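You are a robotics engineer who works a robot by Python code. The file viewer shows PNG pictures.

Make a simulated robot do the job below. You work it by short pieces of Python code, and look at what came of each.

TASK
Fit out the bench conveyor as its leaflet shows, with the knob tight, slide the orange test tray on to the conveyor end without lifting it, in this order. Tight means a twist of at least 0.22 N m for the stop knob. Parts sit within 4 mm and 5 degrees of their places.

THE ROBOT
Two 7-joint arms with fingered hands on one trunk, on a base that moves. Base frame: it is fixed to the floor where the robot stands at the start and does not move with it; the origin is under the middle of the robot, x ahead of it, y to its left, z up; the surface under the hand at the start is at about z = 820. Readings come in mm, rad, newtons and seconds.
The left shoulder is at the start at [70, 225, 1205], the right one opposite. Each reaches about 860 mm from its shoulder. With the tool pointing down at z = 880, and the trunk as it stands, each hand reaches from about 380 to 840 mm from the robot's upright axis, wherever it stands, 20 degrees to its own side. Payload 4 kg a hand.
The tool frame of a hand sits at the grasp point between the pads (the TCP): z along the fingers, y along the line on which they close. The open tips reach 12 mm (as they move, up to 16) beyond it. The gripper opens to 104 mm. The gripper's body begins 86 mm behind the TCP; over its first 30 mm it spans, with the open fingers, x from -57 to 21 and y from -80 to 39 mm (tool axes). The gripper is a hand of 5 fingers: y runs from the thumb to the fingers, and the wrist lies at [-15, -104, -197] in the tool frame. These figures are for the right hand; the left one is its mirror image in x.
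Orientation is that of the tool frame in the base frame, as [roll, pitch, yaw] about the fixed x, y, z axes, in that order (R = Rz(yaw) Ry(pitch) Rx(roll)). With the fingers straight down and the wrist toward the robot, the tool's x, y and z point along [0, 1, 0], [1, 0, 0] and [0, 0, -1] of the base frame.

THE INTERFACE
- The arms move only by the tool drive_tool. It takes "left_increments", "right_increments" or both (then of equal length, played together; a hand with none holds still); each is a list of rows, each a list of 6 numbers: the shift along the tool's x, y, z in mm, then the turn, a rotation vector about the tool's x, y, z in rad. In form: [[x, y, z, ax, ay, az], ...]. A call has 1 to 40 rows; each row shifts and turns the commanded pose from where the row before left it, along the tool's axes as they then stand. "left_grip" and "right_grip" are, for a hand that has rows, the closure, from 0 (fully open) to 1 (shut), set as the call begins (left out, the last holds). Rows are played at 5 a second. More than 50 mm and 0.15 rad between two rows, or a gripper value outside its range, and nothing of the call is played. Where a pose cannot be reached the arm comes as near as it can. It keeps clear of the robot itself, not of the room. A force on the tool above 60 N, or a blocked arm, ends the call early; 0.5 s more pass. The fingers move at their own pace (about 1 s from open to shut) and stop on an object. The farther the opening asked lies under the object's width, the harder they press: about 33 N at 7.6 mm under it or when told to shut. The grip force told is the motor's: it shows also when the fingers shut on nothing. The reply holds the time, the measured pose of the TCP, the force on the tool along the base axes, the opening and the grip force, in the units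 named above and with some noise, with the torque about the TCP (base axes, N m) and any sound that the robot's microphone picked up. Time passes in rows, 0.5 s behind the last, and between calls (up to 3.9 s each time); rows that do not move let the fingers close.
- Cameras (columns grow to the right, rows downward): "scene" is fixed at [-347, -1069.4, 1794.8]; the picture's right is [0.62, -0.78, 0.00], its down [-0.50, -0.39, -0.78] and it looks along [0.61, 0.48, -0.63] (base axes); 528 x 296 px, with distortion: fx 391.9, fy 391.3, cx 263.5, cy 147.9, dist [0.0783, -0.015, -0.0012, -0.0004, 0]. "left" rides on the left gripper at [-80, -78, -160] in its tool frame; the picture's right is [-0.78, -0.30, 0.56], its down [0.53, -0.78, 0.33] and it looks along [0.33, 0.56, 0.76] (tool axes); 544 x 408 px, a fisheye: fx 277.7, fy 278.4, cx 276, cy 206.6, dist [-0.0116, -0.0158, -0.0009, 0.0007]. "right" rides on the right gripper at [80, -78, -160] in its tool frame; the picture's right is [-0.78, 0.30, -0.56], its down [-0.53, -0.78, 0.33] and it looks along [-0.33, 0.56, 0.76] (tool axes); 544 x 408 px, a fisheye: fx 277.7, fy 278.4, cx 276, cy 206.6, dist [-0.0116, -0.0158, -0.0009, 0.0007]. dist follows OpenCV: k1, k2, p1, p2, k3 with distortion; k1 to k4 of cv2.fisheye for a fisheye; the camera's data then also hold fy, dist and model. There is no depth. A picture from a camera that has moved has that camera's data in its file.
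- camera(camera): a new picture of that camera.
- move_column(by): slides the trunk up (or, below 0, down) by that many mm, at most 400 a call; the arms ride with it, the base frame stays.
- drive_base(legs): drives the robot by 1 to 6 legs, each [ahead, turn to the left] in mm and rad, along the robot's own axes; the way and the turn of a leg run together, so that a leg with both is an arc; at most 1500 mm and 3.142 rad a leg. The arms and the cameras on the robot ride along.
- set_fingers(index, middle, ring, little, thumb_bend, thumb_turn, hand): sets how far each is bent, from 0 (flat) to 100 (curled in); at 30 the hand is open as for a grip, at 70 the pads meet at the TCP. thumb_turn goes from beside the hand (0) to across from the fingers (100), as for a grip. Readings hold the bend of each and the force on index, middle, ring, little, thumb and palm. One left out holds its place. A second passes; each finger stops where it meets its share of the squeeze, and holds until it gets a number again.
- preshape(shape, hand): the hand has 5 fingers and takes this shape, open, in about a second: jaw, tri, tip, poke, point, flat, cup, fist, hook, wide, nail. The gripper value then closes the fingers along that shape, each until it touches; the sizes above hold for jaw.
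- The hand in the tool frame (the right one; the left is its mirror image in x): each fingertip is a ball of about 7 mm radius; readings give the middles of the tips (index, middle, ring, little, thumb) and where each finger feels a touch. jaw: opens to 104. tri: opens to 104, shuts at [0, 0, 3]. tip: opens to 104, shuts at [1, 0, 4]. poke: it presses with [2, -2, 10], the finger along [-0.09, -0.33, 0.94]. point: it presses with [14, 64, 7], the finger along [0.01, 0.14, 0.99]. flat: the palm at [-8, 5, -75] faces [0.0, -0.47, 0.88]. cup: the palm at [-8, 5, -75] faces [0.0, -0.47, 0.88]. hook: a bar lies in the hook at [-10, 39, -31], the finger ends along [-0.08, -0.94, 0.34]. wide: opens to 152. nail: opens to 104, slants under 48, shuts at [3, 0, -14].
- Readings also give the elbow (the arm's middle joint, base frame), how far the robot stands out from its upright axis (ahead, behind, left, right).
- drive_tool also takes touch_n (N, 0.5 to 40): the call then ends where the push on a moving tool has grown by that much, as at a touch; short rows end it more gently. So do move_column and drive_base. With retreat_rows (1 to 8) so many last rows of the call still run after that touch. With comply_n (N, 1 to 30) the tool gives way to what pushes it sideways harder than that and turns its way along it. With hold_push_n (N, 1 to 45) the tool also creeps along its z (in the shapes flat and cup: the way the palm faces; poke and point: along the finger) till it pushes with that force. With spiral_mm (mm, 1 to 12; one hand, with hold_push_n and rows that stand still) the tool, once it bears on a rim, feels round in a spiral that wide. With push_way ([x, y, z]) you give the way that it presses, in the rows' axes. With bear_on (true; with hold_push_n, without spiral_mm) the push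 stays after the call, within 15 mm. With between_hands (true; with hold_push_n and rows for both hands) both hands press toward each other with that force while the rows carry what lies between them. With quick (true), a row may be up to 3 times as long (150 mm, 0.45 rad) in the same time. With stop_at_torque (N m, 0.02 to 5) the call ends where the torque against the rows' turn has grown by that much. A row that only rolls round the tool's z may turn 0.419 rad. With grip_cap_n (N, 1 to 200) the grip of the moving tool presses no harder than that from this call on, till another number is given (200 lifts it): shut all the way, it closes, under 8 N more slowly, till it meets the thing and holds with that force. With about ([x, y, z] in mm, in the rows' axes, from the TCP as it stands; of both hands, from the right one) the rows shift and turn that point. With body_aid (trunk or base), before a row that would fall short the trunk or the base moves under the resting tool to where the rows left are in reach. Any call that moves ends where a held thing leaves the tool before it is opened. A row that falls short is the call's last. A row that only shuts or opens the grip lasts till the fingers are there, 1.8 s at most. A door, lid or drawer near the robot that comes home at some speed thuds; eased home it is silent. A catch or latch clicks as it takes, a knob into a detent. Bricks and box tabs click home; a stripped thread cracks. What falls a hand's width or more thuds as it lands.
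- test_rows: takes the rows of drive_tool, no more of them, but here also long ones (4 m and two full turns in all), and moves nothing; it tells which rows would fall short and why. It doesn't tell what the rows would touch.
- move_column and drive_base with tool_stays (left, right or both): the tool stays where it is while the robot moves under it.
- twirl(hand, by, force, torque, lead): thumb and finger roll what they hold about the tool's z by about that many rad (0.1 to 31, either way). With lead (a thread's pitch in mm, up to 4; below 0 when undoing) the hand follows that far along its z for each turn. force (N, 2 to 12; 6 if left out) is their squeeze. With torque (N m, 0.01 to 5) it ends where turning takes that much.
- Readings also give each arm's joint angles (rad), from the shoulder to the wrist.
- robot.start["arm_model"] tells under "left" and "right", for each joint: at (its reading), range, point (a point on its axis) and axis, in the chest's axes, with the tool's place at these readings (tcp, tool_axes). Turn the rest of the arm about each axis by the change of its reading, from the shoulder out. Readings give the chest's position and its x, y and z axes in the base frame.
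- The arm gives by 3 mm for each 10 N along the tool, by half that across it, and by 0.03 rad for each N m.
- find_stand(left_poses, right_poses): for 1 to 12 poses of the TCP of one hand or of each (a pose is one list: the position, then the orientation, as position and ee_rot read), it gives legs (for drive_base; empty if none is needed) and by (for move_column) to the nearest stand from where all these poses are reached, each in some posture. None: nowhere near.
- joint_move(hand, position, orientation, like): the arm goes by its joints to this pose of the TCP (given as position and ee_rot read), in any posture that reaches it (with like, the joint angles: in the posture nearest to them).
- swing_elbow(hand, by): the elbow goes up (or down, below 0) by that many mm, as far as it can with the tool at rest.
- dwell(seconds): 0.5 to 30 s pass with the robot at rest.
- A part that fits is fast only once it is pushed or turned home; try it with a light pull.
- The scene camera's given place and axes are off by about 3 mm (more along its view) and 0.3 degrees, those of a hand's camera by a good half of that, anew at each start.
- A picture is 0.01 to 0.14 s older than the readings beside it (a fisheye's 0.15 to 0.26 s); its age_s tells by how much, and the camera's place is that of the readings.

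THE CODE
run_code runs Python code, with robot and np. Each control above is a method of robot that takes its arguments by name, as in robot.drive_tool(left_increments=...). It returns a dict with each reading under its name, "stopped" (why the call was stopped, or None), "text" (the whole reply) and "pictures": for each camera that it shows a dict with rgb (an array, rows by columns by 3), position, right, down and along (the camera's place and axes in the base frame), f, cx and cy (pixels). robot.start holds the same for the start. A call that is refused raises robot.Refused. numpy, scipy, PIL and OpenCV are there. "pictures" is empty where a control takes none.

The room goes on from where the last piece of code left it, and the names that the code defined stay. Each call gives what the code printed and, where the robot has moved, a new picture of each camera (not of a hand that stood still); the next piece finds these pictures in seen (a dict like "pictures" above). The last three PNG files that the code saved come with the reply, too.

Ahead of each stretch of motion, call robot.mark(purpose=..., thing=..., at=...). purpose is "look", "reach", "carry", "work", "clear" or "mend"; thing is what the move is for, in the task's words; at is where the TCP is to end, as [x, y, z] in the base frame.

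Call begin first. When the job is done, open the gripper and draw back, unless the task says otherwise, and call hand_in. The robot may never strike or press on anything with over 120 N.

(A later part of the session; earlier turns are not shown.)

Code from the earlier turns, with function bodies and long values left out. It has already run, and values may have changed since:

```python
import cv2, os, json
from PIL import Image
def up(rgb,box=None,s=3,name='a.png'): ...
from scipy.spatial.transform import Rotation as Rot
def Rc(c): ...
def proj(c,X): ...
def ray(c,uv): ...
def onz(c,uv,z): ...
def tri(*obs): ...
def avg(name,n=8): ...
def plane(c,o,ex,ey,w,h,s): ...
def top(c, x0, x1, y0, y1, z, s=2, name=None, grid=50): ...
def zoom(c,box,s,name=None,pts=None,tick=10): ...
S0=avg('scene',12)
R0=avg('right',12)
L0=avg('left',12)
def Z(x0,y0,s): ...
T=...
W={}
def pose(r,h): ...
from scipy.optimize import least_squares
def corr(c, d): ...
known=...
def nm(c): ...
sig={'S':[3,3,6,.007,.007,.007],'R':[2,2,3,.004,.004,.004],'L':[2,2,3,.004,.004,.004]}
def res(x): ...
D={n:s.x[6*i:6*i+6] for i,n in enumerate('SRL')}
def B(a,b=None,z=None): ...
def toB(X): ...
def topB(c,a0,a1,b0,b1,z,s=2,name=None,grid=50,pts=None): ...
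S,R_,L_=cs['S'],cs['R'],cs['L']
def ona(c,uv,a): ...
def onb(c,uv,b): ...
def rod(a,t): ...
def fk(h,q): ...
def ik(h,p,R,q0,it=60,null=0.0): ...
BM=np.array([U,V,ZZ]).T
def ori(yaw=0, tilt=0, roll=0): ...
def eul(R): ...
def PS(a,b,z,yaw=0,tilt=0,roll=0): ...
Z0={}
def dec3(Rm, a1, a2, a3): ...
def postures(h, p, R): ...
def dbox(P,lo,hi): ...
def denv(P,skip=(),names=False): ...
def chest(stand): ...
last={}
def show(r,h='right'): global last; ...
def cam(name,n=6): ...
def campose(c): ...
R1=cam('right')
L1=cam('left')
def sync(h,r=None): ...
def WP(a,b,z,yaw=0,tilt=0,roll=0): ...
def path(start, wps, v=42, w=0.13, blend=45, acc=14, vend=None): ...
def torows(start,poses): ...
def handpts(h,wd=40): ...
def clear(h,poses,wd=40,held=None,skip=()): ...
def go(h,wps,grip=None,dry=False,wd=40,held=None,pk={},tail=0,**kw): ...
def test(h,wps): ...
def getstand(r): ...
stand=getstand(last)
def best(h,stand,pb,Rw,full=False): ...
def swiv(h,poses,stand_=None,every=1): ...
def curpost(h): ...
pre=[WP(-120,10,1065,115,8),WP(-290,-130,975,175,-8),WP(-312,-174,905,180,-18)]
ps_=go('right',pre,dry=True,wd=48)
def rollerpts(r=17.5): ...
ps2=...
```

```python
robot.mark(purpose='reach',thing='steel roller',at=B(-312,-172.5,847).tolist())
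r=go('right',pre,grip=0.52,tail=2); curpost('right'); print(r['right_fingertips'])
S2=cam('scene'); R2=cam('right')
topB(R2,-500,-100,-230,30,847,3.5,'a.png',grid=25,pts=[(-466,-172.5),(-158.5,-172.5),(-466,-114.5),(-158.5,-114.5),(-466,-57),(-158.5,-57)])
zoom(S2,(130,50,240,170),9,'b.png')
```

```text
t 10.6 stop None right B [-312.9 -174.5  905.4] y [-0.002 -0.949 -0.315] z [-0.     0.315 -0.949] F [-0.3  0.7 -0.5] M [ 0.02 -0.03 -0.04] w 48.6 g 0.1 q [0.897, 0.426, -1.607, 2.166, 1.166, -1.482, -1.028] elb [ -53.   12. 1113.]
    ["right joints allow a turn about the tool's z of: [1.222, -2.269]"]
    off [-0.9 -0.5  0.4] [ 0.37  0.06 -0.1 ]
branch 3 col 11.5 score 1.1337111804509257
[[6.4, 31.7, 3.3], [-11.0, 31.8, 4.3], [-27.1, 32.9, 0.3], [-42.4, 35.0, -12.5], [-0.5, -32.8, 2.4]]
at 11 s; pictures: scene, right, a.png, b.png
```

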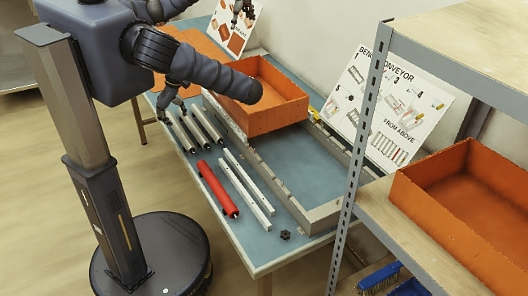

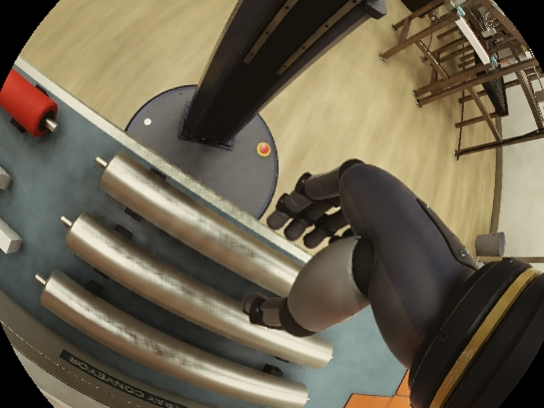

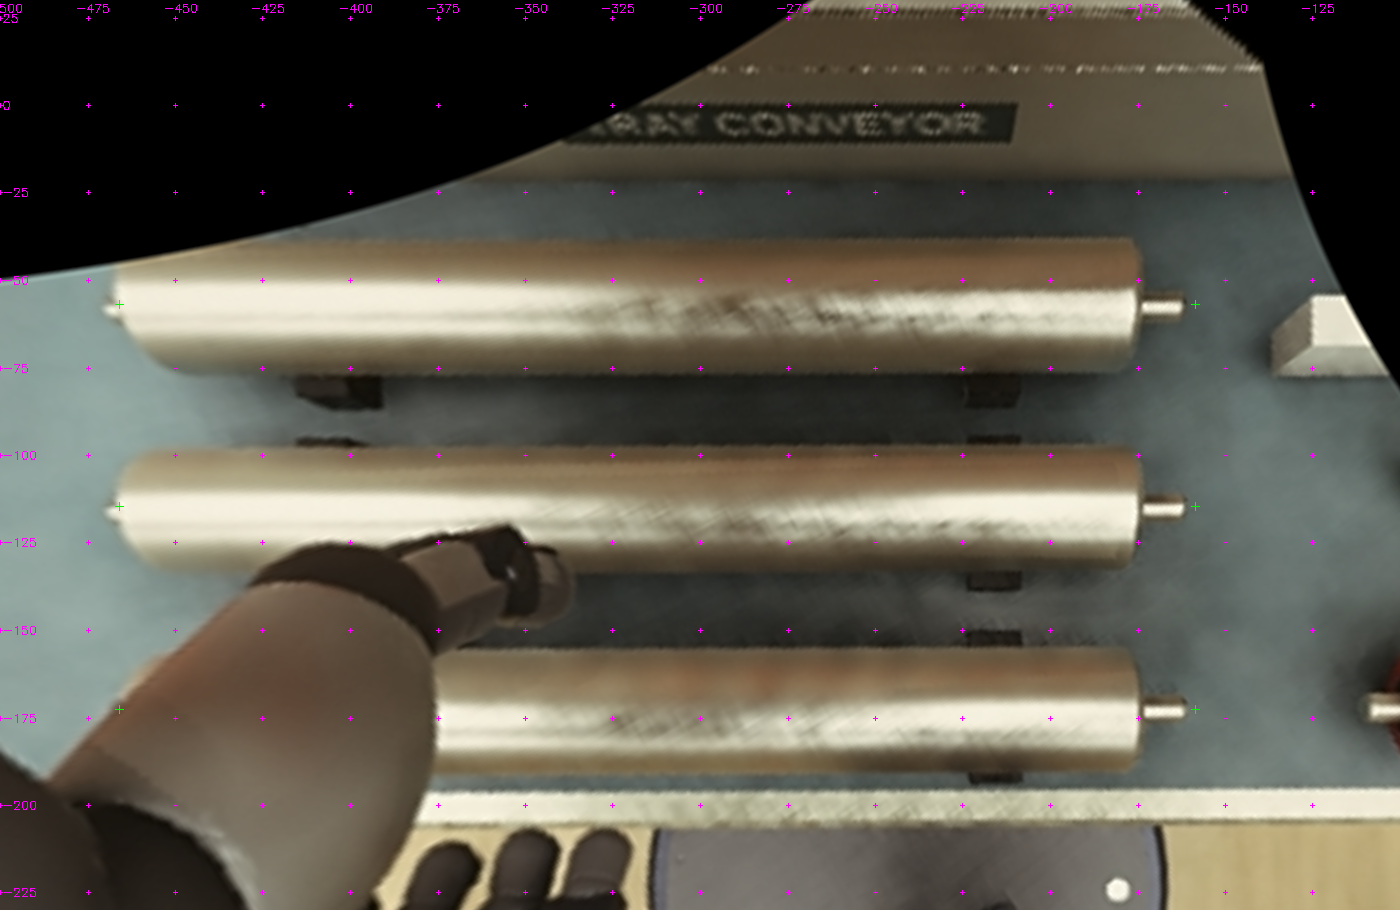

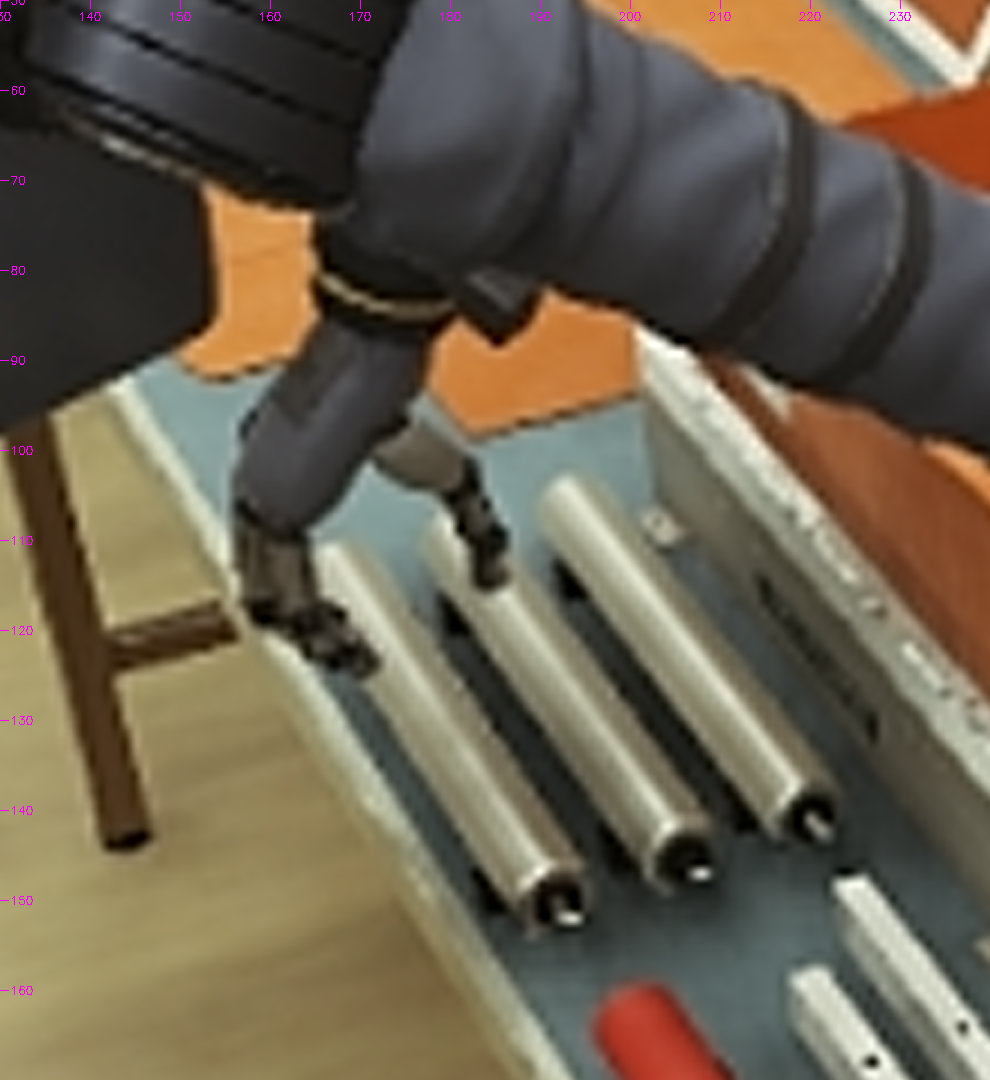

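```python
VIEWS={'S0':('S',S0),'R0':('R',R0),'L0':('L',L0)}
def uncorr(c,d):
    R2=Rc(c); R=(R2.T@Rot.from_rotvec(-d[3:6]).as_matrix()).T; c2=dict(c); c2['position']=np.array(c['position'])-R.T@d[:3]; c2['right'],c2['down'],c2['along']=R; return c2
def addview(n,k,c): VIEWS[n]=(k,uncorr(c,D[k]))
addview('R1','R',R1); addview('L1','L',L1); addview('R2','R',R2)
OBS=[]
for k,o in T.items():
    if k in ('leafTL','leafTR','leafBL','trayFR','trayNR'): sg=1.0
    elif k in('pin1t','stud1b','farpinb','pin1b'): sg=.8
    else: sg=.5
    for c,uv in o: OBS.append((k,nm(c)+'0',np.array(uv),sg))
def addtop(n,c,a0,b1,z,s_,d,sg=.5):
    for k,(u,v) in d.items():
        X=B(a0+u/s_,b1-v/s_,z); OBS.append((k,n,proj(c,X),sg)); W.setdefault(k,X)
addtop('R1',R1,-200,350,890.5,2.3,dict(rAh1=(417,938),rBh1=(417,1022),ax1=(116,927),ax2=(117,1049),ax3=(116,1170),redL=(228,1170),foot2=(299,838),scr3=(168,807),rA_Lend_near=(190,954),rB_Lend_near=(285,1038)))
addtop('R2',R2,-500,30,847,3.5,dict(ax1=(1184,307),ax2=(1185,508),ax3=(1186,710),redL=(1367,707),rA_Lend_near=(1312,344),ax1L=(104,310),ax2L=(105,512)),.7)
addtop('L0',L_,-560,60,847,3,dict(ax2L=(283,525),ax3L=(285,698)),.7)
addtop('L1',L1,-260,420,855,5,dict(stopc=(499,267)))
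OBS.append(('stopc','S0',np.array(Z(285,80,12)(322,371)),.5))
GROUPS=[['foot1','foot2','foot3'],['rAh1','rBh1','rBh2','rA_Lend_near','rB_Lend_near','rB_Rend_near','rA_Rend_near'],['ax1','ax2','ax3','ax1L','ax2L','ax3L','redL','redR'],['pin1b','corner','farpinb','stud1b']]
VD={}
def BA(pr=True):
    global D
    ks=sorted({o[0] for o in OBS}); vs=[v for v in VIEWS if v!='S0']; nv=len(vs)
    byv={v:[o for o in OBS if o[1]==v] for v in VIEWS}
    def f(x):
        Dm={n:x[6*i:6*i+6] for i,n in enumerate('SRL')}
        r=[Dm[n]/sig[n] for n in 'SRL']; dv=x[18:18+6*nv].reshape(-1,6); r.append((dv/[.6,.6,.6,.0015,.0015,.0015]).ravel())
        X=x[18+6*nv:].reshape(-1,3); cc={}
        for v,(k,c) in VIEWS.items():
            c=corr(c,Dm[k]+(dv[vs.index(v)] if v!='S0' else 0)); cc[v]=c
            if byv[v]: r.append(((proj(c,X[[ks.index(o[0]) for o in byv[v]]])-np.array([o[2] for o in byv[v]]))/np.array([o[3] for o in byv[v]])[:,None]).ravel())
        for n,p,uv,s_ in known: r.append((proj(cc[n+'0'],p)-uv)/s_)
        for g in GROUPS:
            z=np.array([X[ks.index(k)][2] for k in g]); r.append((z-z.mean())/0.5)
        return np.concatenate(r)
    x0=np.concatenate([D[n] for n in 'SRL']+[VD.get(v,np.zeros(6)) for v in vs]+[W[k] for k in ks])
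    s=least_squares(f,x0,loss='soft_l1',x_scale='jac',max_nfev=25)
    D={n:s.x[6*i:6*i+6] for i,n in enumerate('SRL')}
    for v,d in zip(vs,s.x[18:18+6*nv].reshape(-1,6)): VD[v]=d
    for k,p in zip(ks,s.x[18+6*nv:].reshape(-1,3)): W[k]=p
    print('cost',s.cost,len(s.fun),{n:(d[:3].round(1),np.degrees(d[3:]).round(2)) for n,d in D.items()})
    for v in vs: print(v,VD[v][:3].round(1),np.degrees(VD[v][3:]).round(2))
    if pr: print('; '.join('%s %s'%(k,toB(W[k]).round(1).tolist()) for k in ks))
BA()
for z in (905,875,847):
    sc_,Q,El,d=best('right',stand,(-312,-172.5,z),ori(180,-18),True)
    print(z,[(i/2,El[216+i].round().tolist(),round(sc_[216+i],1)) for i in (15,19,23,27)])
```

```text
cost 15.345770503449952 274 {'S': (array([ 0.3,  0.6, -1.5]), array([-0.56,  0.28, -0.04])), 'R': (array([-0.2, -0.5,  1. ]), array([ 0.13, -0.03,  0.1 ])), 'L': (array([-0.1, -1.7,  1.4]), array([-0.03, -0.1 ,  0.14]))}
R0 [ 0.2  0.2 -0.1] [-0.03 -0.02 -0.02]
L0 [-0.  -0.2  0. ] [ 0.01 -0.01  0.  ]
R1 [ 0.2 -0.1  0.2] [0.03 0.07 0.  ]
L1 [0.  0.1 0. ] [-0.01 -0.    0.01]
R2 [-0.4 -0.1 -0.1] [ 0.01 -0.04  0.03]
ax1 [-159.9, -57.5, 845.9]; ax1L [-469.2, -58.4, 845.9]; ax2 [-159.9, -115.0, 846.0]; ax2L [-468.5, -116.0, 846.0]; ax3 [-159.7, -172.9, 846.0]; ax3L [-466.9, -173.3, 845.9]; corner [362.2, -7.4, 889.6]; farpinb [-2.1, 300.7, 889.7]; foot1 [-442.8, -14.6, 823.4]; foot2 [-73.8, -15.2, 823.5]; foot3 [326.4, -14.6, 823.4]; knob [321.9, -68.7, 836.0]; leafBL [-58.0, 319.0, 915.9]; leafTL [-56.9, 469.1, 1174.4]; leafTR [363.1, 469.9, 1173.5]; pin1b [-0.7, 0.3, 889.6]; pin1t [-0.3, -1.3, 911.0]; rA_Lend_near [-124.4, -69.0, 847.8]; rA_Rend_far [237.0, -55.0, 847.4]; rA_Rend_near [237.2, -69.0, 847.6]; rAh1 [-16.5, -62.3, 847.6]; rB_Lend_near [-78.9, -109.2, 847.5]; rB_Rend_far [281.8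, -93.9, 847.8]; rB_Rend_near [281.4, -107.3, 847.6]; rBh1 [-16.3, -102.2, 847.6]; rBh2 [173.8, -101.4, 847.6]; redL [-106.8, -172.5, 845.9]; redR [200.2, -173.4, 845.9]; scr3 [-123.2, 0.1, 919.4]; stopc [-161.2, 366.9, 850.8]; stud1b [337.9, 107.7, 889.6]; trayFR [-79.6, 280.2, 997.6]; trayNR [-77.1, 17.0, 1000.9]
905 [(7.5, [-133.0, 65.0, 1264.0], np.float64(1.1)), (9.5, [-84.0, 50.0, 1184.0], np.float64(1.1)), (11.5, [-51.0, 7.0, 1107.0], np.float64(1.1)), (13.5, [-37.0, -60.0, 1041.0], np.float64(0.7))]
875 [(7.5, [-137.0, 61.0, 1244.0], np.float64(1.2)), (9.5, [-84.0, 44.0, 1170.0], np.float64(1.4)), (11.5, [-47.0, -1.0, 1098.0], np.float64(1.1)), (13.5, [-29.0, -68.0, 1037.0], np.float64(1.0))]
847 [(7.5, [-141.0, 56.0, 1226.0], np.float64(1.1)), (9.5, [-85.0, 38.0, 1157.0], np.float64(1.6)), (11.5, [-44.0, -8.0, 1090.0], np.float64(1.0)), (13.5, [-24.0, -75.0, 1033.0], np.float64(1.2))]
at 11 s; pictures: none, as the robot has not moved
```

```python
def hold(h,grip,n=1,**kw):
    r=robot.drive_tool(**{h+'_increments':[[0]*6]*n,h+'_grip':grip},**kw); show(r,h); print('    tips',r[h+'_fingertips'],'ff',r[h+'_finger forces']); return r
r=go('right',[WP(-310,-174.5,846,180,-18)],touch_n=8,pk=dict(v=12,acc=8))
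if not r['stopped']:
    r=hold('right',1.0,2)
R3=cam('right'); S3=cam('scene')
zoom(S3,(130,60,240,170),9,'b.png')
```

```text
t 13.5 stop None right B [-310.8 -174.2  847.2] y [-0.002 -0.95  -0.312] z [-0.001  0.312 -0.95 ] F [-1.3  0.5  0.1] M [0.01 0.01 0.01] w 48.6 g 0.1 q [0.819, 0.433, -1.679, 2.042, 1.063, -1.379, -1.117] elb [ -46.   -5. 1096.]
    ["right joints allow a turn about the tool's z of: [3.665, -2.269]"]
    off [-0.8  0.3  1.2] [ 0.2   0.11 -0.1 ]
t 15.1 stop None right B [-310.8 -174.1  847.2] y [ 0.003 -0.95  -0.312] z [-0.     0.312 -0.95 ] F [ 0.6 -0.6  0.4] M [ 0.03 -0.02  0.14] w 26.0 g 33.1 q [0.82, 0.433, -1.679, 2.042, 1.065, -1.381, -1.121] elb [ -46.   -5. 1096.]
    ["right joints allow a turn about the tool's z of: [3.665, -2.269]"]
    tips [[6.4, 21.2, 3.6], [-11.2, 21.7, 3.4], [-27.0, 21.7, 1.1], [-43.3, 17.7, -12.7], [-0.1, -22.9, 3.2]] ff [15.1, 9.6, 4.7, 0.0, 29.2, 0.0]
at 15 s; pictures: scene, right, b.png
```

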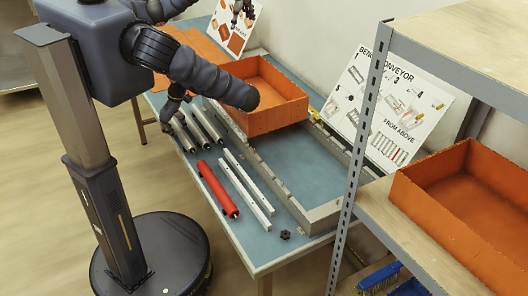

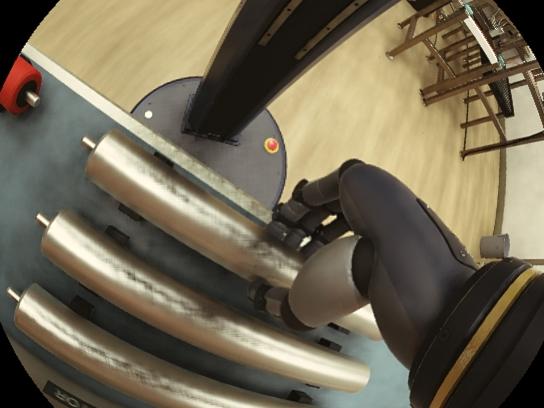

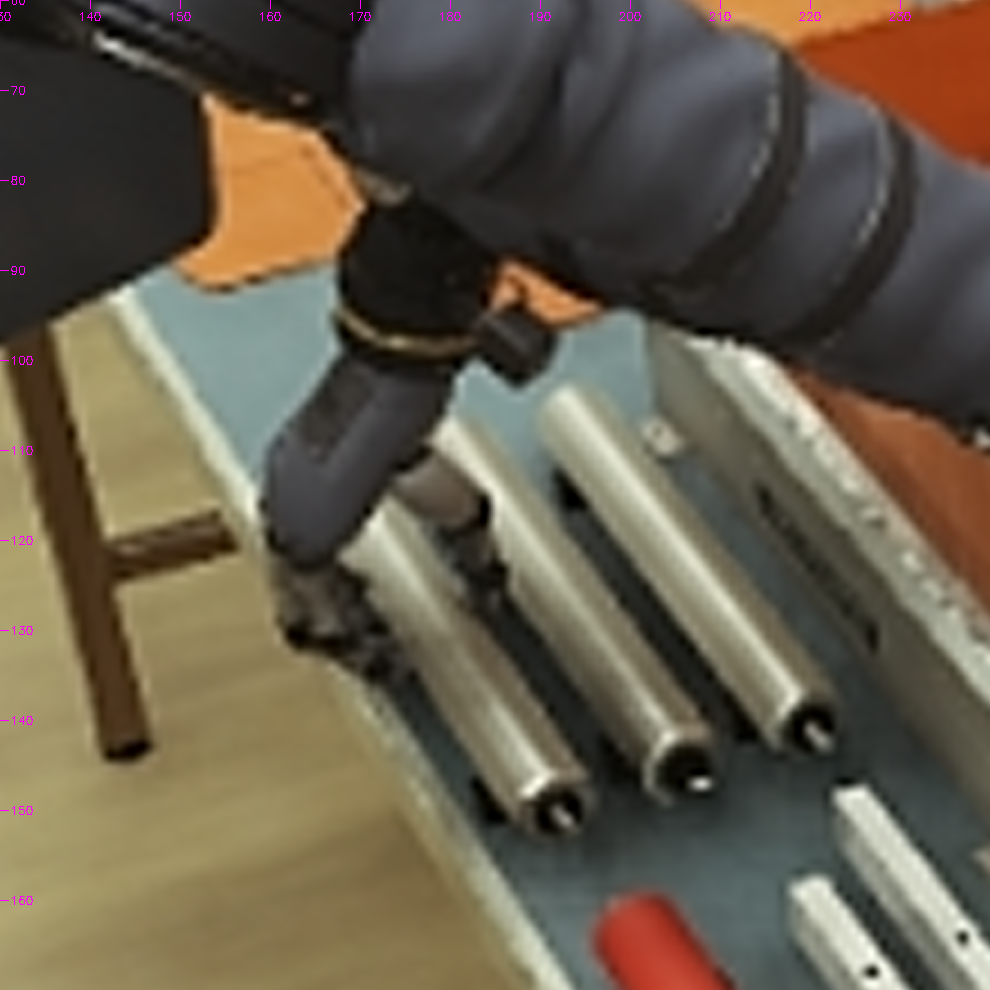

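```python
def tip_tool(c,h='right',r_=None):
    p,R=pose(r_ or last,h); c2=dict(c); c2['position']=R.T@(np.array(c['position'])-p)
    for k in ('right','down','along'): c2[k]=R.T@np.array(c[k])
    return c2
G0=(dict(last),R3)
carry=[WP(-310,-168,935,180,-12),WP(-150,-50,1045,155,12),WP(15,115,1045,90,25),WP(-5,146.5,965,90,40),WP(-40,146.5,925,90,42)]
ps_=go('right',carry,dry=True,wd=33,held=rollerpts(16.5)); swiv('right',ps_,every=2)
test('right',ps_+[WP(-47,146.5,900,90,42),WP(-47,146.5,880,90,42)])
zoom(R3,(60,115,160,195),10,'a.png',[B(-160,-173,846),B(-174,-173,846)])
```

```text
22 rows {('hand', 'table'): (17, 0), ('hand', 'tray'): (10, 21), ('held', 'table'): (18, 0), ('held', 'tray'): (20, 21), ('held', 'leaf'): (17, 21), ('held', 'near'): (21, 21), ('held', 'far'): (21, 21), ('held', 'fixN'): (16, 21), ('held', 'fixF'): (16, 21)}
every row is in reach
right fingertips at the last pose, as now bent (base frame): [[624.0, -389.0, 937.0], [640.0, -395.0, 938.0], [654.0, -403.0, 940.0], [664.0, -420.0, 947.0], [616.0, -422.0, 908.0]]
 0 [-310. -174.  856.] 363  2|.....-++####+#++-................... 3|.....-++####+#++-...................
 2 [-309. -168.  917.] 337  2|....--+######+--.................... 3|....--+######+--....................
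 4 [-260. -131.  969.] 313  2|.....-++++++++-..................... 3|.....-++++++++-.....................
 6 [-201.  -88. 1010.] 323  0|....--.............................. 1|....--.............................. 2|......-#####+-...................... 3|......-#####+-......................
 8 [-144.  -43. 1044.] 360  0|...-+#+-............................ 1|.....-+-............................ 2|.......+####+-.................--... 3|.......+####+-.................--...
10 [-106.   -6. 1045.] 389  0|..-+###+............................ 1|.....-++............................ 2|........####+-...............-+++-.. 3|........####+-...............-+++-..
12 [ -69.   31. 1045.] 421  0|.-+#####............................ 1|.-....-+............................ 2|........####+-................-++--. 3|........####+-................---...
14 [ -32.   68. 1045.] 452  0|-+######+..........................- 1|-+-...-++..........................- 2|........-####+-................-++-- 3|........-####+-....................-
16 [   5.  106. 1044.] 481  0|+#######+.........................-- 1|+#+-...-+.........................-- 2|-.......-####++-...............-+++- 3|-.......-####++-.................---
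18 [ -3. 140. 979.] 546  2|.....#########+--...............-... 3|........-+####+--...............-...
20 [-34. 147. 931.] 569  2|...-##########++--.................. 3|...--...-+####++--..................
21 [-40. 146. 925.] 571  2|...-##########++--.................. 3|...--....+####++--..................
every row is in reach
right fingertips at the last pose, as now bent (base frame): [[626.0, -383.0, 892.0], [642.0, -388.0, 893.0], [656.0, -396.0, 895.0], [667.0, -413.0, 902.0], [619.0, -416.0, 863.0]]
at 15 s; pictures: scene, a.png
```

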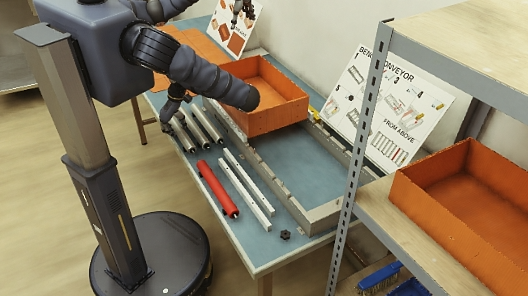

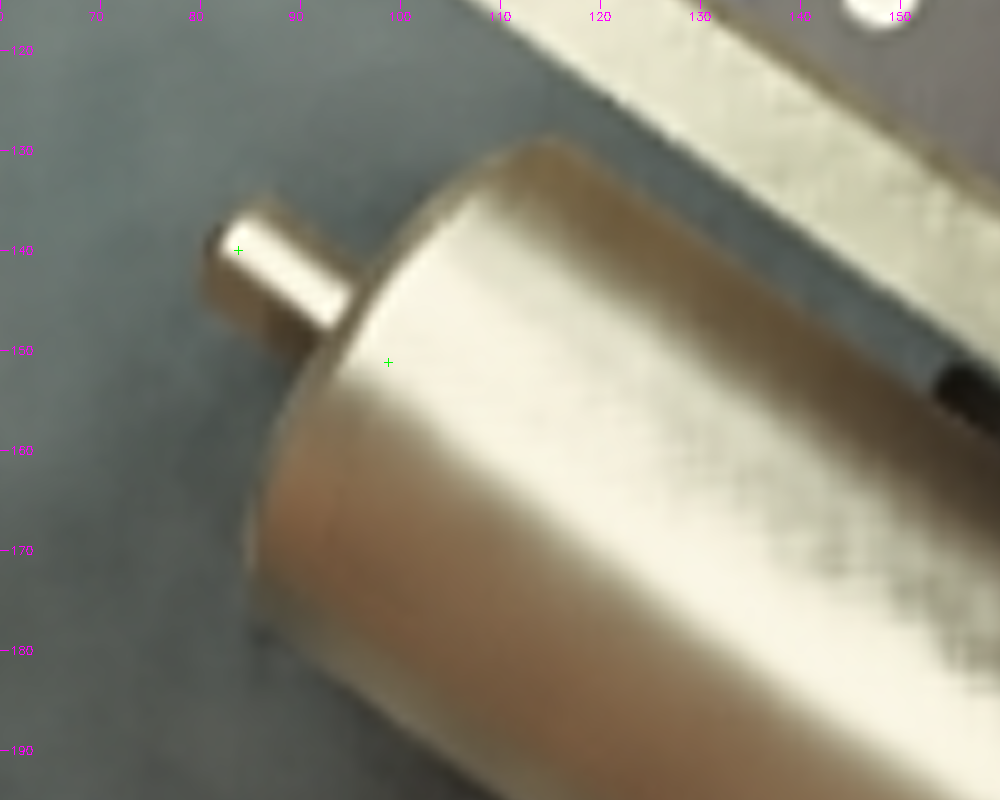

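```python
carry=[WP(-310,-168,935,180,-12),WP(-150,-50,1045,155,12),WP(15,115,1045,90,25),WP(-5,143.5,965,90,40),WP(-40,143.5,925,90,42)]
robot.mark(purpose='carry',thing='steel roller',at=B(-47,143.5,880).tolist())
r=go('right',carry,tail=3,pk=dict(v=38,acc=10)); curpost('right'); print(r['right_fingertips'],r['right_finger forces'])
R4=cam('right'); S4=cam('scene')
p,R=pose(r,'right'); ends=[p+R@[151,0,0],p+R@[-157,0,0],p+R@[136,0,0]]
zoom(R4,(20,80,220,230),6,'a.png',ends)
zoom(S4,(230,80,350,170),10,'b.png',ends)
```

```text
t 22.3 stop None right B [-39.9 142.  925.7] y [-0.742 -0.002  0.67 ] z [-0.67   0.001 -0.742] F [ 0.   0.2 -2.9] M [-0.03 -0.    0.01] w 23.7 g 32.9 q [0.017, 0.908, -0.024, 1.096, 2.358, -1.497, -1.85] elb [ 163. -135. 1099.]
    ["right joints allow a turn about the tool's z of: [1.571, -1.396]"]
    off [ 0.1 -1.5  0.7] [0.11 0.09 0.05]
branch 3 col 11.0 score 1.612016351904108
[[4.8, 21.1, 4.6], [-10.3, 20.9, 4.7], [-27.9, 19.9, 0.2], [-43.3, 17.7, -12.7], [-1.2, -22.4, 3.3]] [14.5, 8.3, 5.1, 0.1, 30.6, 0.0]
at 22 s; pictures: scene, right, a.png, b.png
```

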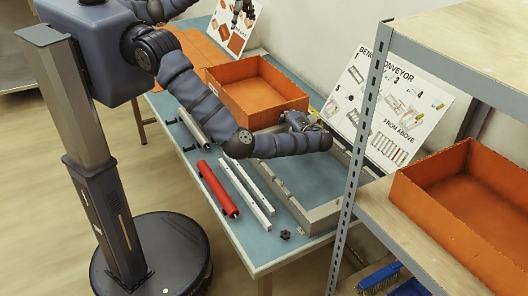

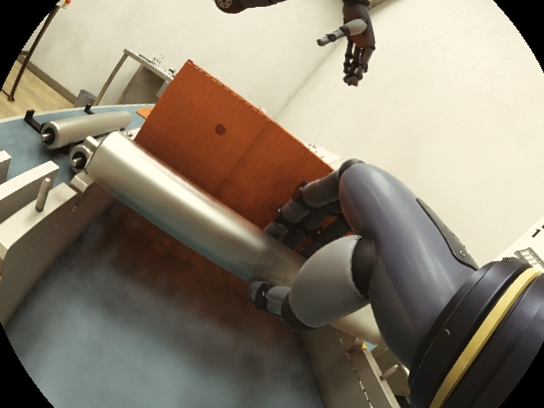

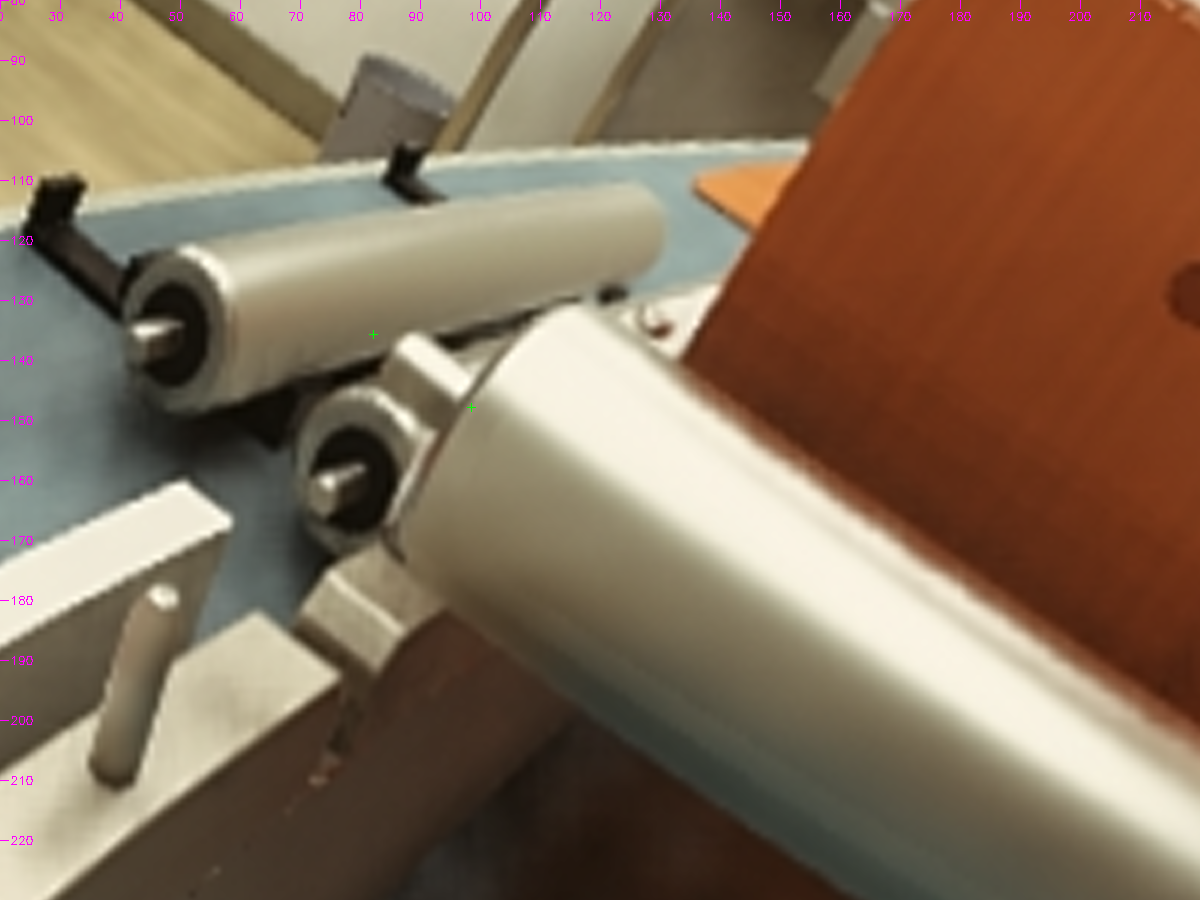

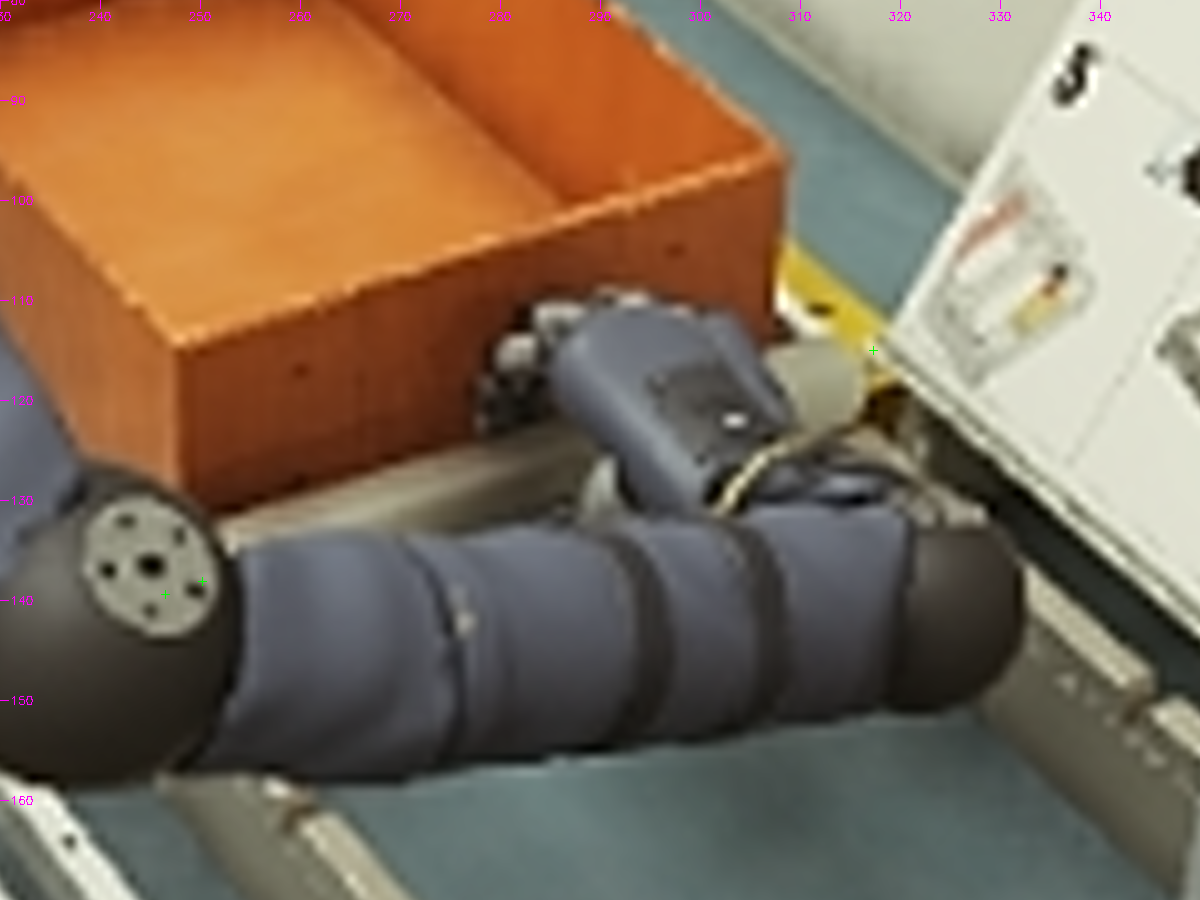

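```python
from scipy.ndimage import map_coordinates, gaussian_filter
def cyl_pts(c,par,rad,xs_body,half=139,ra=3.5,hl=154,far=()):
    # par: xc,y0,z0,sy,sz ; returns outline points and outward nudged points (3D), in c's frame
    xc,y0,z0,sy,sz=par[:5]; d=np.array([1,sy,sz]); d/=np.linalg.norm(d); o=np.array([0,y0,z0])+d*xc; cp=np.array(c['position'])
    v=cp-o; v-=d*(v@d); L=np.linalg.norm(v); v/=L; w=np.cross(d,v); A=[];N=[]
    for r_,xs in ((rad,list(xs_body)+list(far)),(ra,[hl-7,hl-5,hl-3])):
        ca=r_/L; sa_=np.sqrt(1-ca*ca)
        for sgn in (1,-1):
            n=v*ca+sgn*w*sa_
            for x in xs: A.append(o+d*x+n*r_); N.append(n)
    for t in (-60,-45,-30,30,45,60):
        n=v*np.cos(np.radians(t))+w*np.sin(np.radians(t)); A.append(o+d*half+n*rad); N.append(d)
    for t in (-40,0,40):
        n=v*np.cos(np.radians(t))+w*np.sin(np.radians(t)); A.append(o+d*hl+n*ra); N.append(d)
    return np.array(A),np.array(N)
def edges(c,A,N,rng=3):
    img=gaussian_filter(c['rgb'].astype(float),(0.5,0.5,0)); u=proj(c,A); n=proj(c,A+N*.5)-u; n/=np.linalg.norm(n,axis=1)[:,None]
    ts=np.arange(-rng,rng+.01,.1); tang=np.stack([-n[:,1],n[:,0]],1); g=0
    for k in (-.7,0,.7):
        smp=lambda off:np.stack([map_coordinates(img[...,ch],[(u[:,None,1]+(ts+off)*n[:,None,1]+k*tang[:,None,1]),(u[:,None,0]+(ts+off)*n[:,None,0]+k*tang[:,None,0])],order=1,mode='nearest') for ch in range(3)],-1)
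        g=g+smp(.6)-smp(-.6)
    g=np.linalg.norm(g,axis=-1)/3*np.exp(-(ts/rng)**2/2); i=g.argmax(1)
    return u+n*ts[i][:,None],n,g.max(1)
def overlay(c,box,s_,pts2,name,pts3=None):
    im=zoom(c,box,s_)
    for P2,col in ((pts2,(0,255,0)),(pts3,(255,0,0))):
        if P2 is not None:
            for q in P2: cv2.circle(im,(int(round((q[0]-box[0])*s_)),int(round((q[1]-box[1])*s_))),2,col,-1)
    if name: Image.fromarray(im).save(name)
    return im
def fitroll(c,r_,rad=16.5,par=(-3,-.7,1,0,0),name='a.png',fitrad=False,far=()):
    ct=tip_tool(c,'right',r_); par=np.array(list(par)+[rad],float); p0=par.copy(); xs=np.linspace(50,132,14)
    for it,rng in enumerate((4,3,2,1.5)):
        e,n,g=edges(ct,*cyl_pts(ct,par,par[5],xs,far=far),rng); wt=np.clip(g/12,0,1)
        f=lambda x:np.concatenate([wt*((proj(ct,cyl_pts(ct,x,x[5],xs,far=far)[0])-e)*n).sum(1)/.4,(x-p0)/[2,.7,1.5,.03,.03,1 if fitrad else .01]])
        s=least_squares(f,par,loss='cauchy',x_scale=[1,1,1,.01,.01,1]); par=s.x
    overlay(ct,(60,105,290,300),6,proj(ct,cyl_pts(ct,par,par[5],xs,far=far)[0]),name,e)
    print('roller in tool: xc %.1f y0 %.1f z0 %.1f sy %.4f sz %.4f r %.2f'%tuple(par),'cost',round(s.cost,1))
    p,R=pose(r_,'right'); d=np.array([1,par[3],par[4]]); d/=np.linalg.norm(d); o=np.array([0,par[1],par[2]])+d*par[0]
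    print('  ends B',toB(p+R@(o+154*d)).round(1),toB(p+R@(o-154*d)).round(1))
    return par,o,d
fitroll(R3,G0[0],fitrad=True,name='a.png')
par,ro,rd=fitroll(R4,r,fitrad=True,name='b.png')
a=topB(R4,-80,40,-30,30,890,8,grid=10); b=topB(R4,-80,40,260,320,890,8,grid=10); Image.fromarray(np.vstack([b,a])).save('c.png')
```

```text
roller in tool: xc -4.1 y0 -0.8 z0 0.9 sy -0.0039 sz -0.0113 r 17.85 cost 9.4
  ends B [-161.  -172.5  848.5] [-468.9 -173.5  844.5]
roller in tool: xc -2.0 y0 -0.8 z0 10.5 sy 0.0356 sz 0.0114 r 17.49 cost 12.8
  ends B [-51.4  -9.9 919.4] [-41.2 297.9 915.3]
at 22 s; pictures: a.png, b.png, c.png
```

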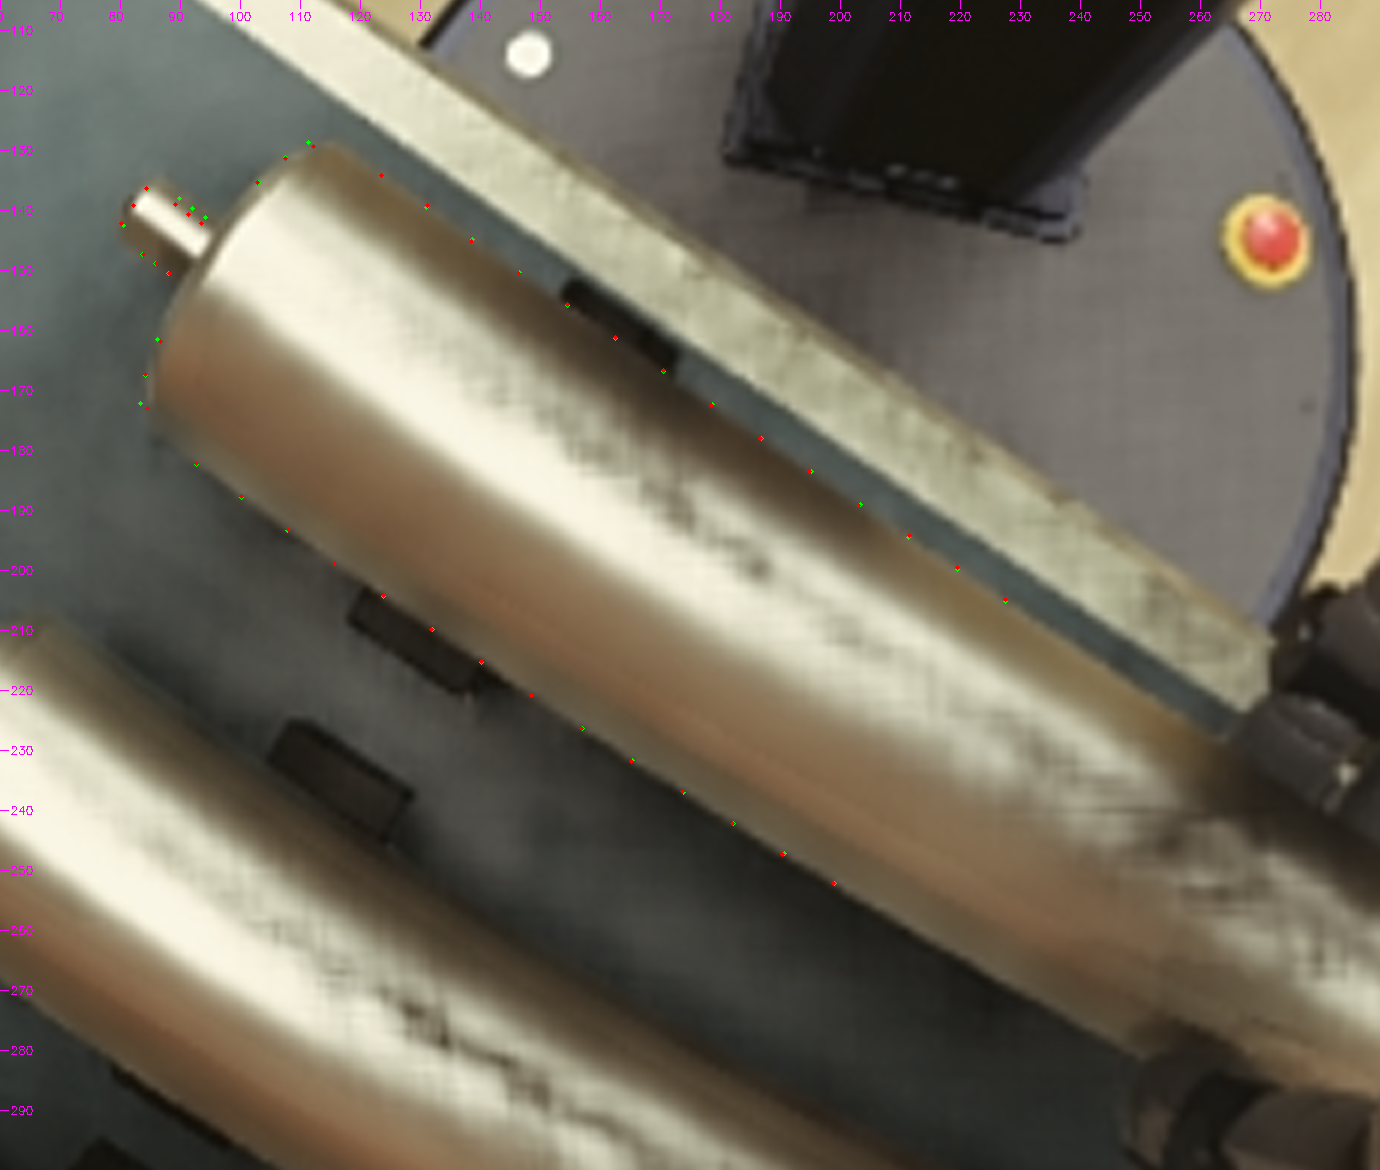

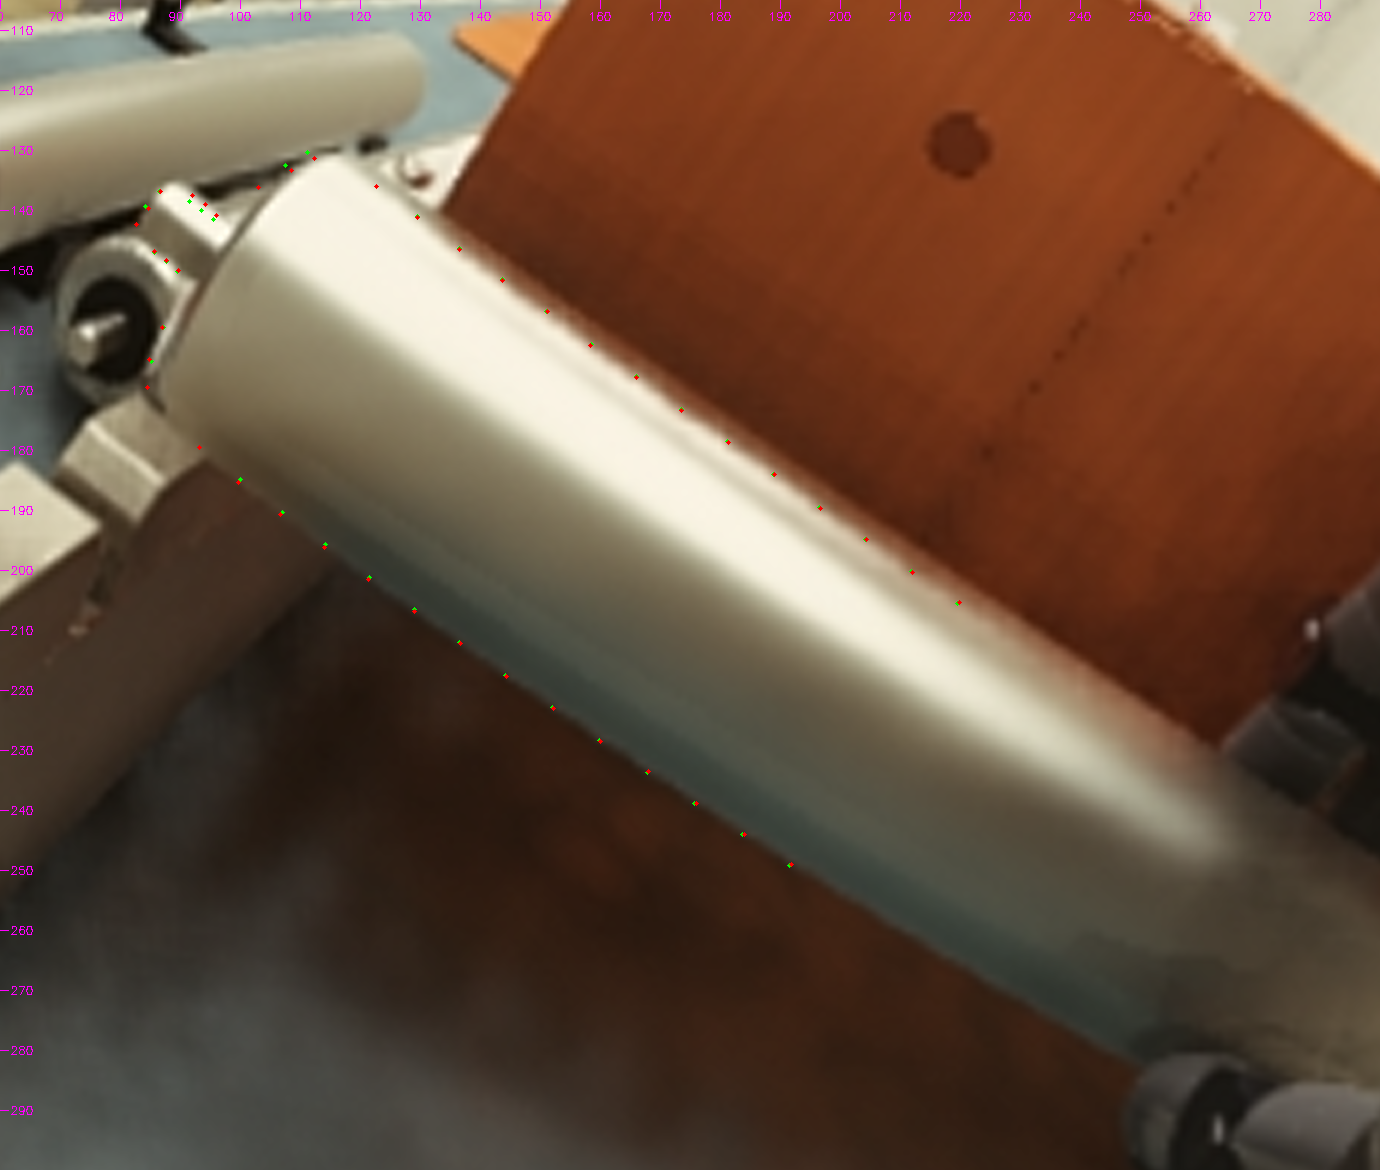

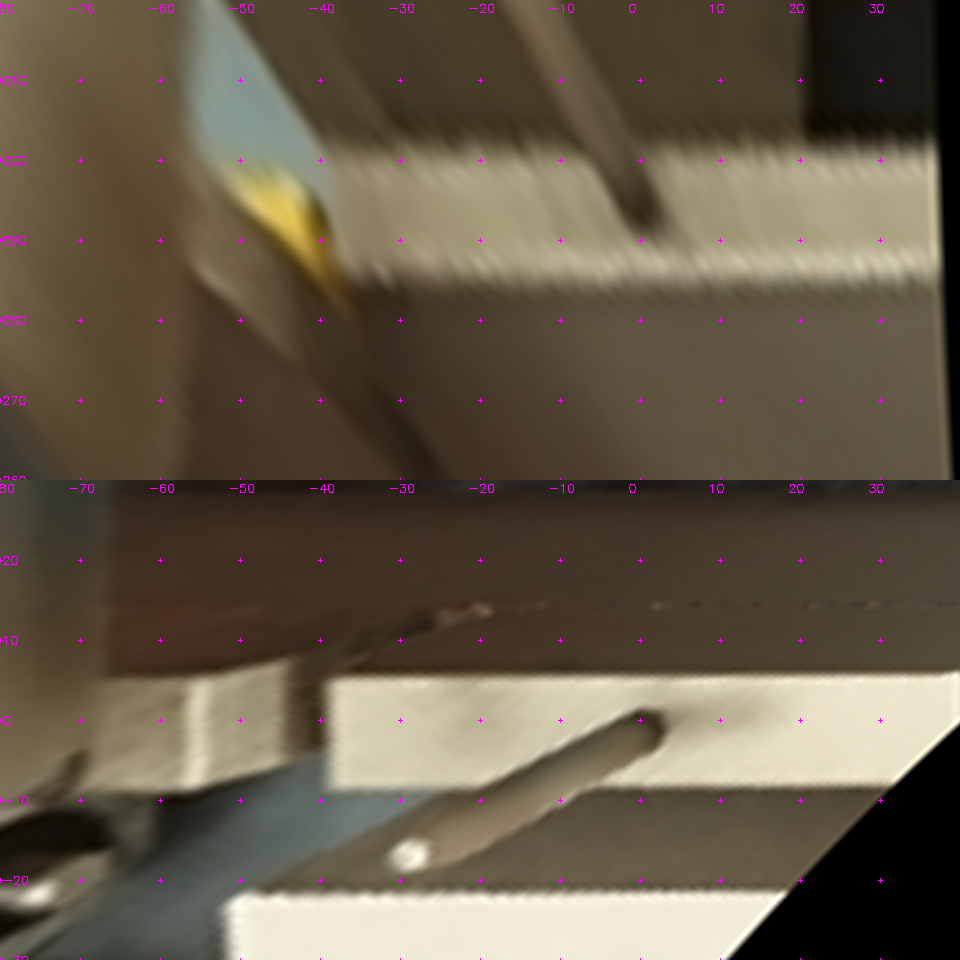

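```python
S4=cam('scene',20); R4=cam('right',12)
St=tip_tool(S4,'right',r)
xs=np.linspace(-135,135,28)
a=overlay(St,(240,105,325,145),16,proj(St,cyl_pts(St,par,17.8,xs)[0]),None,proj(St,cyl_pts(St,[-4,-.8,1,0,0],17.8,xs)[0]))
b=zoom(S4,(240,105,325,145),16)
Image.fromarray(np.vstack([a,b])).save('a.png')
zoom(R4,(70,115,180,215),12,'b.png')
zoom(R4,(315,285,405,375),12,'c.png')
```

```text
Traceback (most recent call last):
  File "code28", line 5, in <module>
    a=overlay(St,(240,105,325,145),16,proj(St,cyl_pts(St,par,17.8,xs)[0]),None,proj(St,cyl_pts(St,[-4,-.8,1,0,0],17.8,xs)[0]))
                                                                                       ~~~~~~~^^^^^^^^^^^^^^^^^^^^^^^^^^^
  File "code27", line 5, in cyl_pts
    xc,y0,z0,sy,sz=par[:5]; d=np.array([1,sy,sz]); d/=np.linalg.norm(d); o=np.array([0,y0,z0])+d*xc; cp=np.array(c['position'])
                                                   ^^^^^^^^^^^^^^^^^^^^
numpy._core._exceptions._UFuncOutputCastingError: Cannot cast ufunc 'divide' output from dtype('float64') to dtype('int64') with casting rule 'same_kind'
at 22 s; pictures: none, as the robot has not moved
```

```python
a=overlay(St,(240,105,325,145),16,proj(St,cyl_pts(St,par,17.8,xs)[0]),None,proj(St,cyl_pts(St,[-4,-.8,1,0.,0.],17.8,xs)[0]))
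b=zoom(S4,(240,105,325,145),16)
Image.fromarray(np.vstack([a,b])).save('a.png')
zoom(R4,(70,115,180,215),12,'b.png')
Rt=tip_tool(R4,'right',r); xs2=np.linspace(-139,-60,12)
overlay(Rt,(315,285,405,375),12,proj(Rt,cyl_pts(Rt,par,17.8,xs2)[0]),'c.png',proj(Rt,cyl_pts(Rt,[-4,-.8,1,0.,0.],17.8,xs2)[0]));
```

```text
at 22 s; pictures: a.png, b.png, c.png
```

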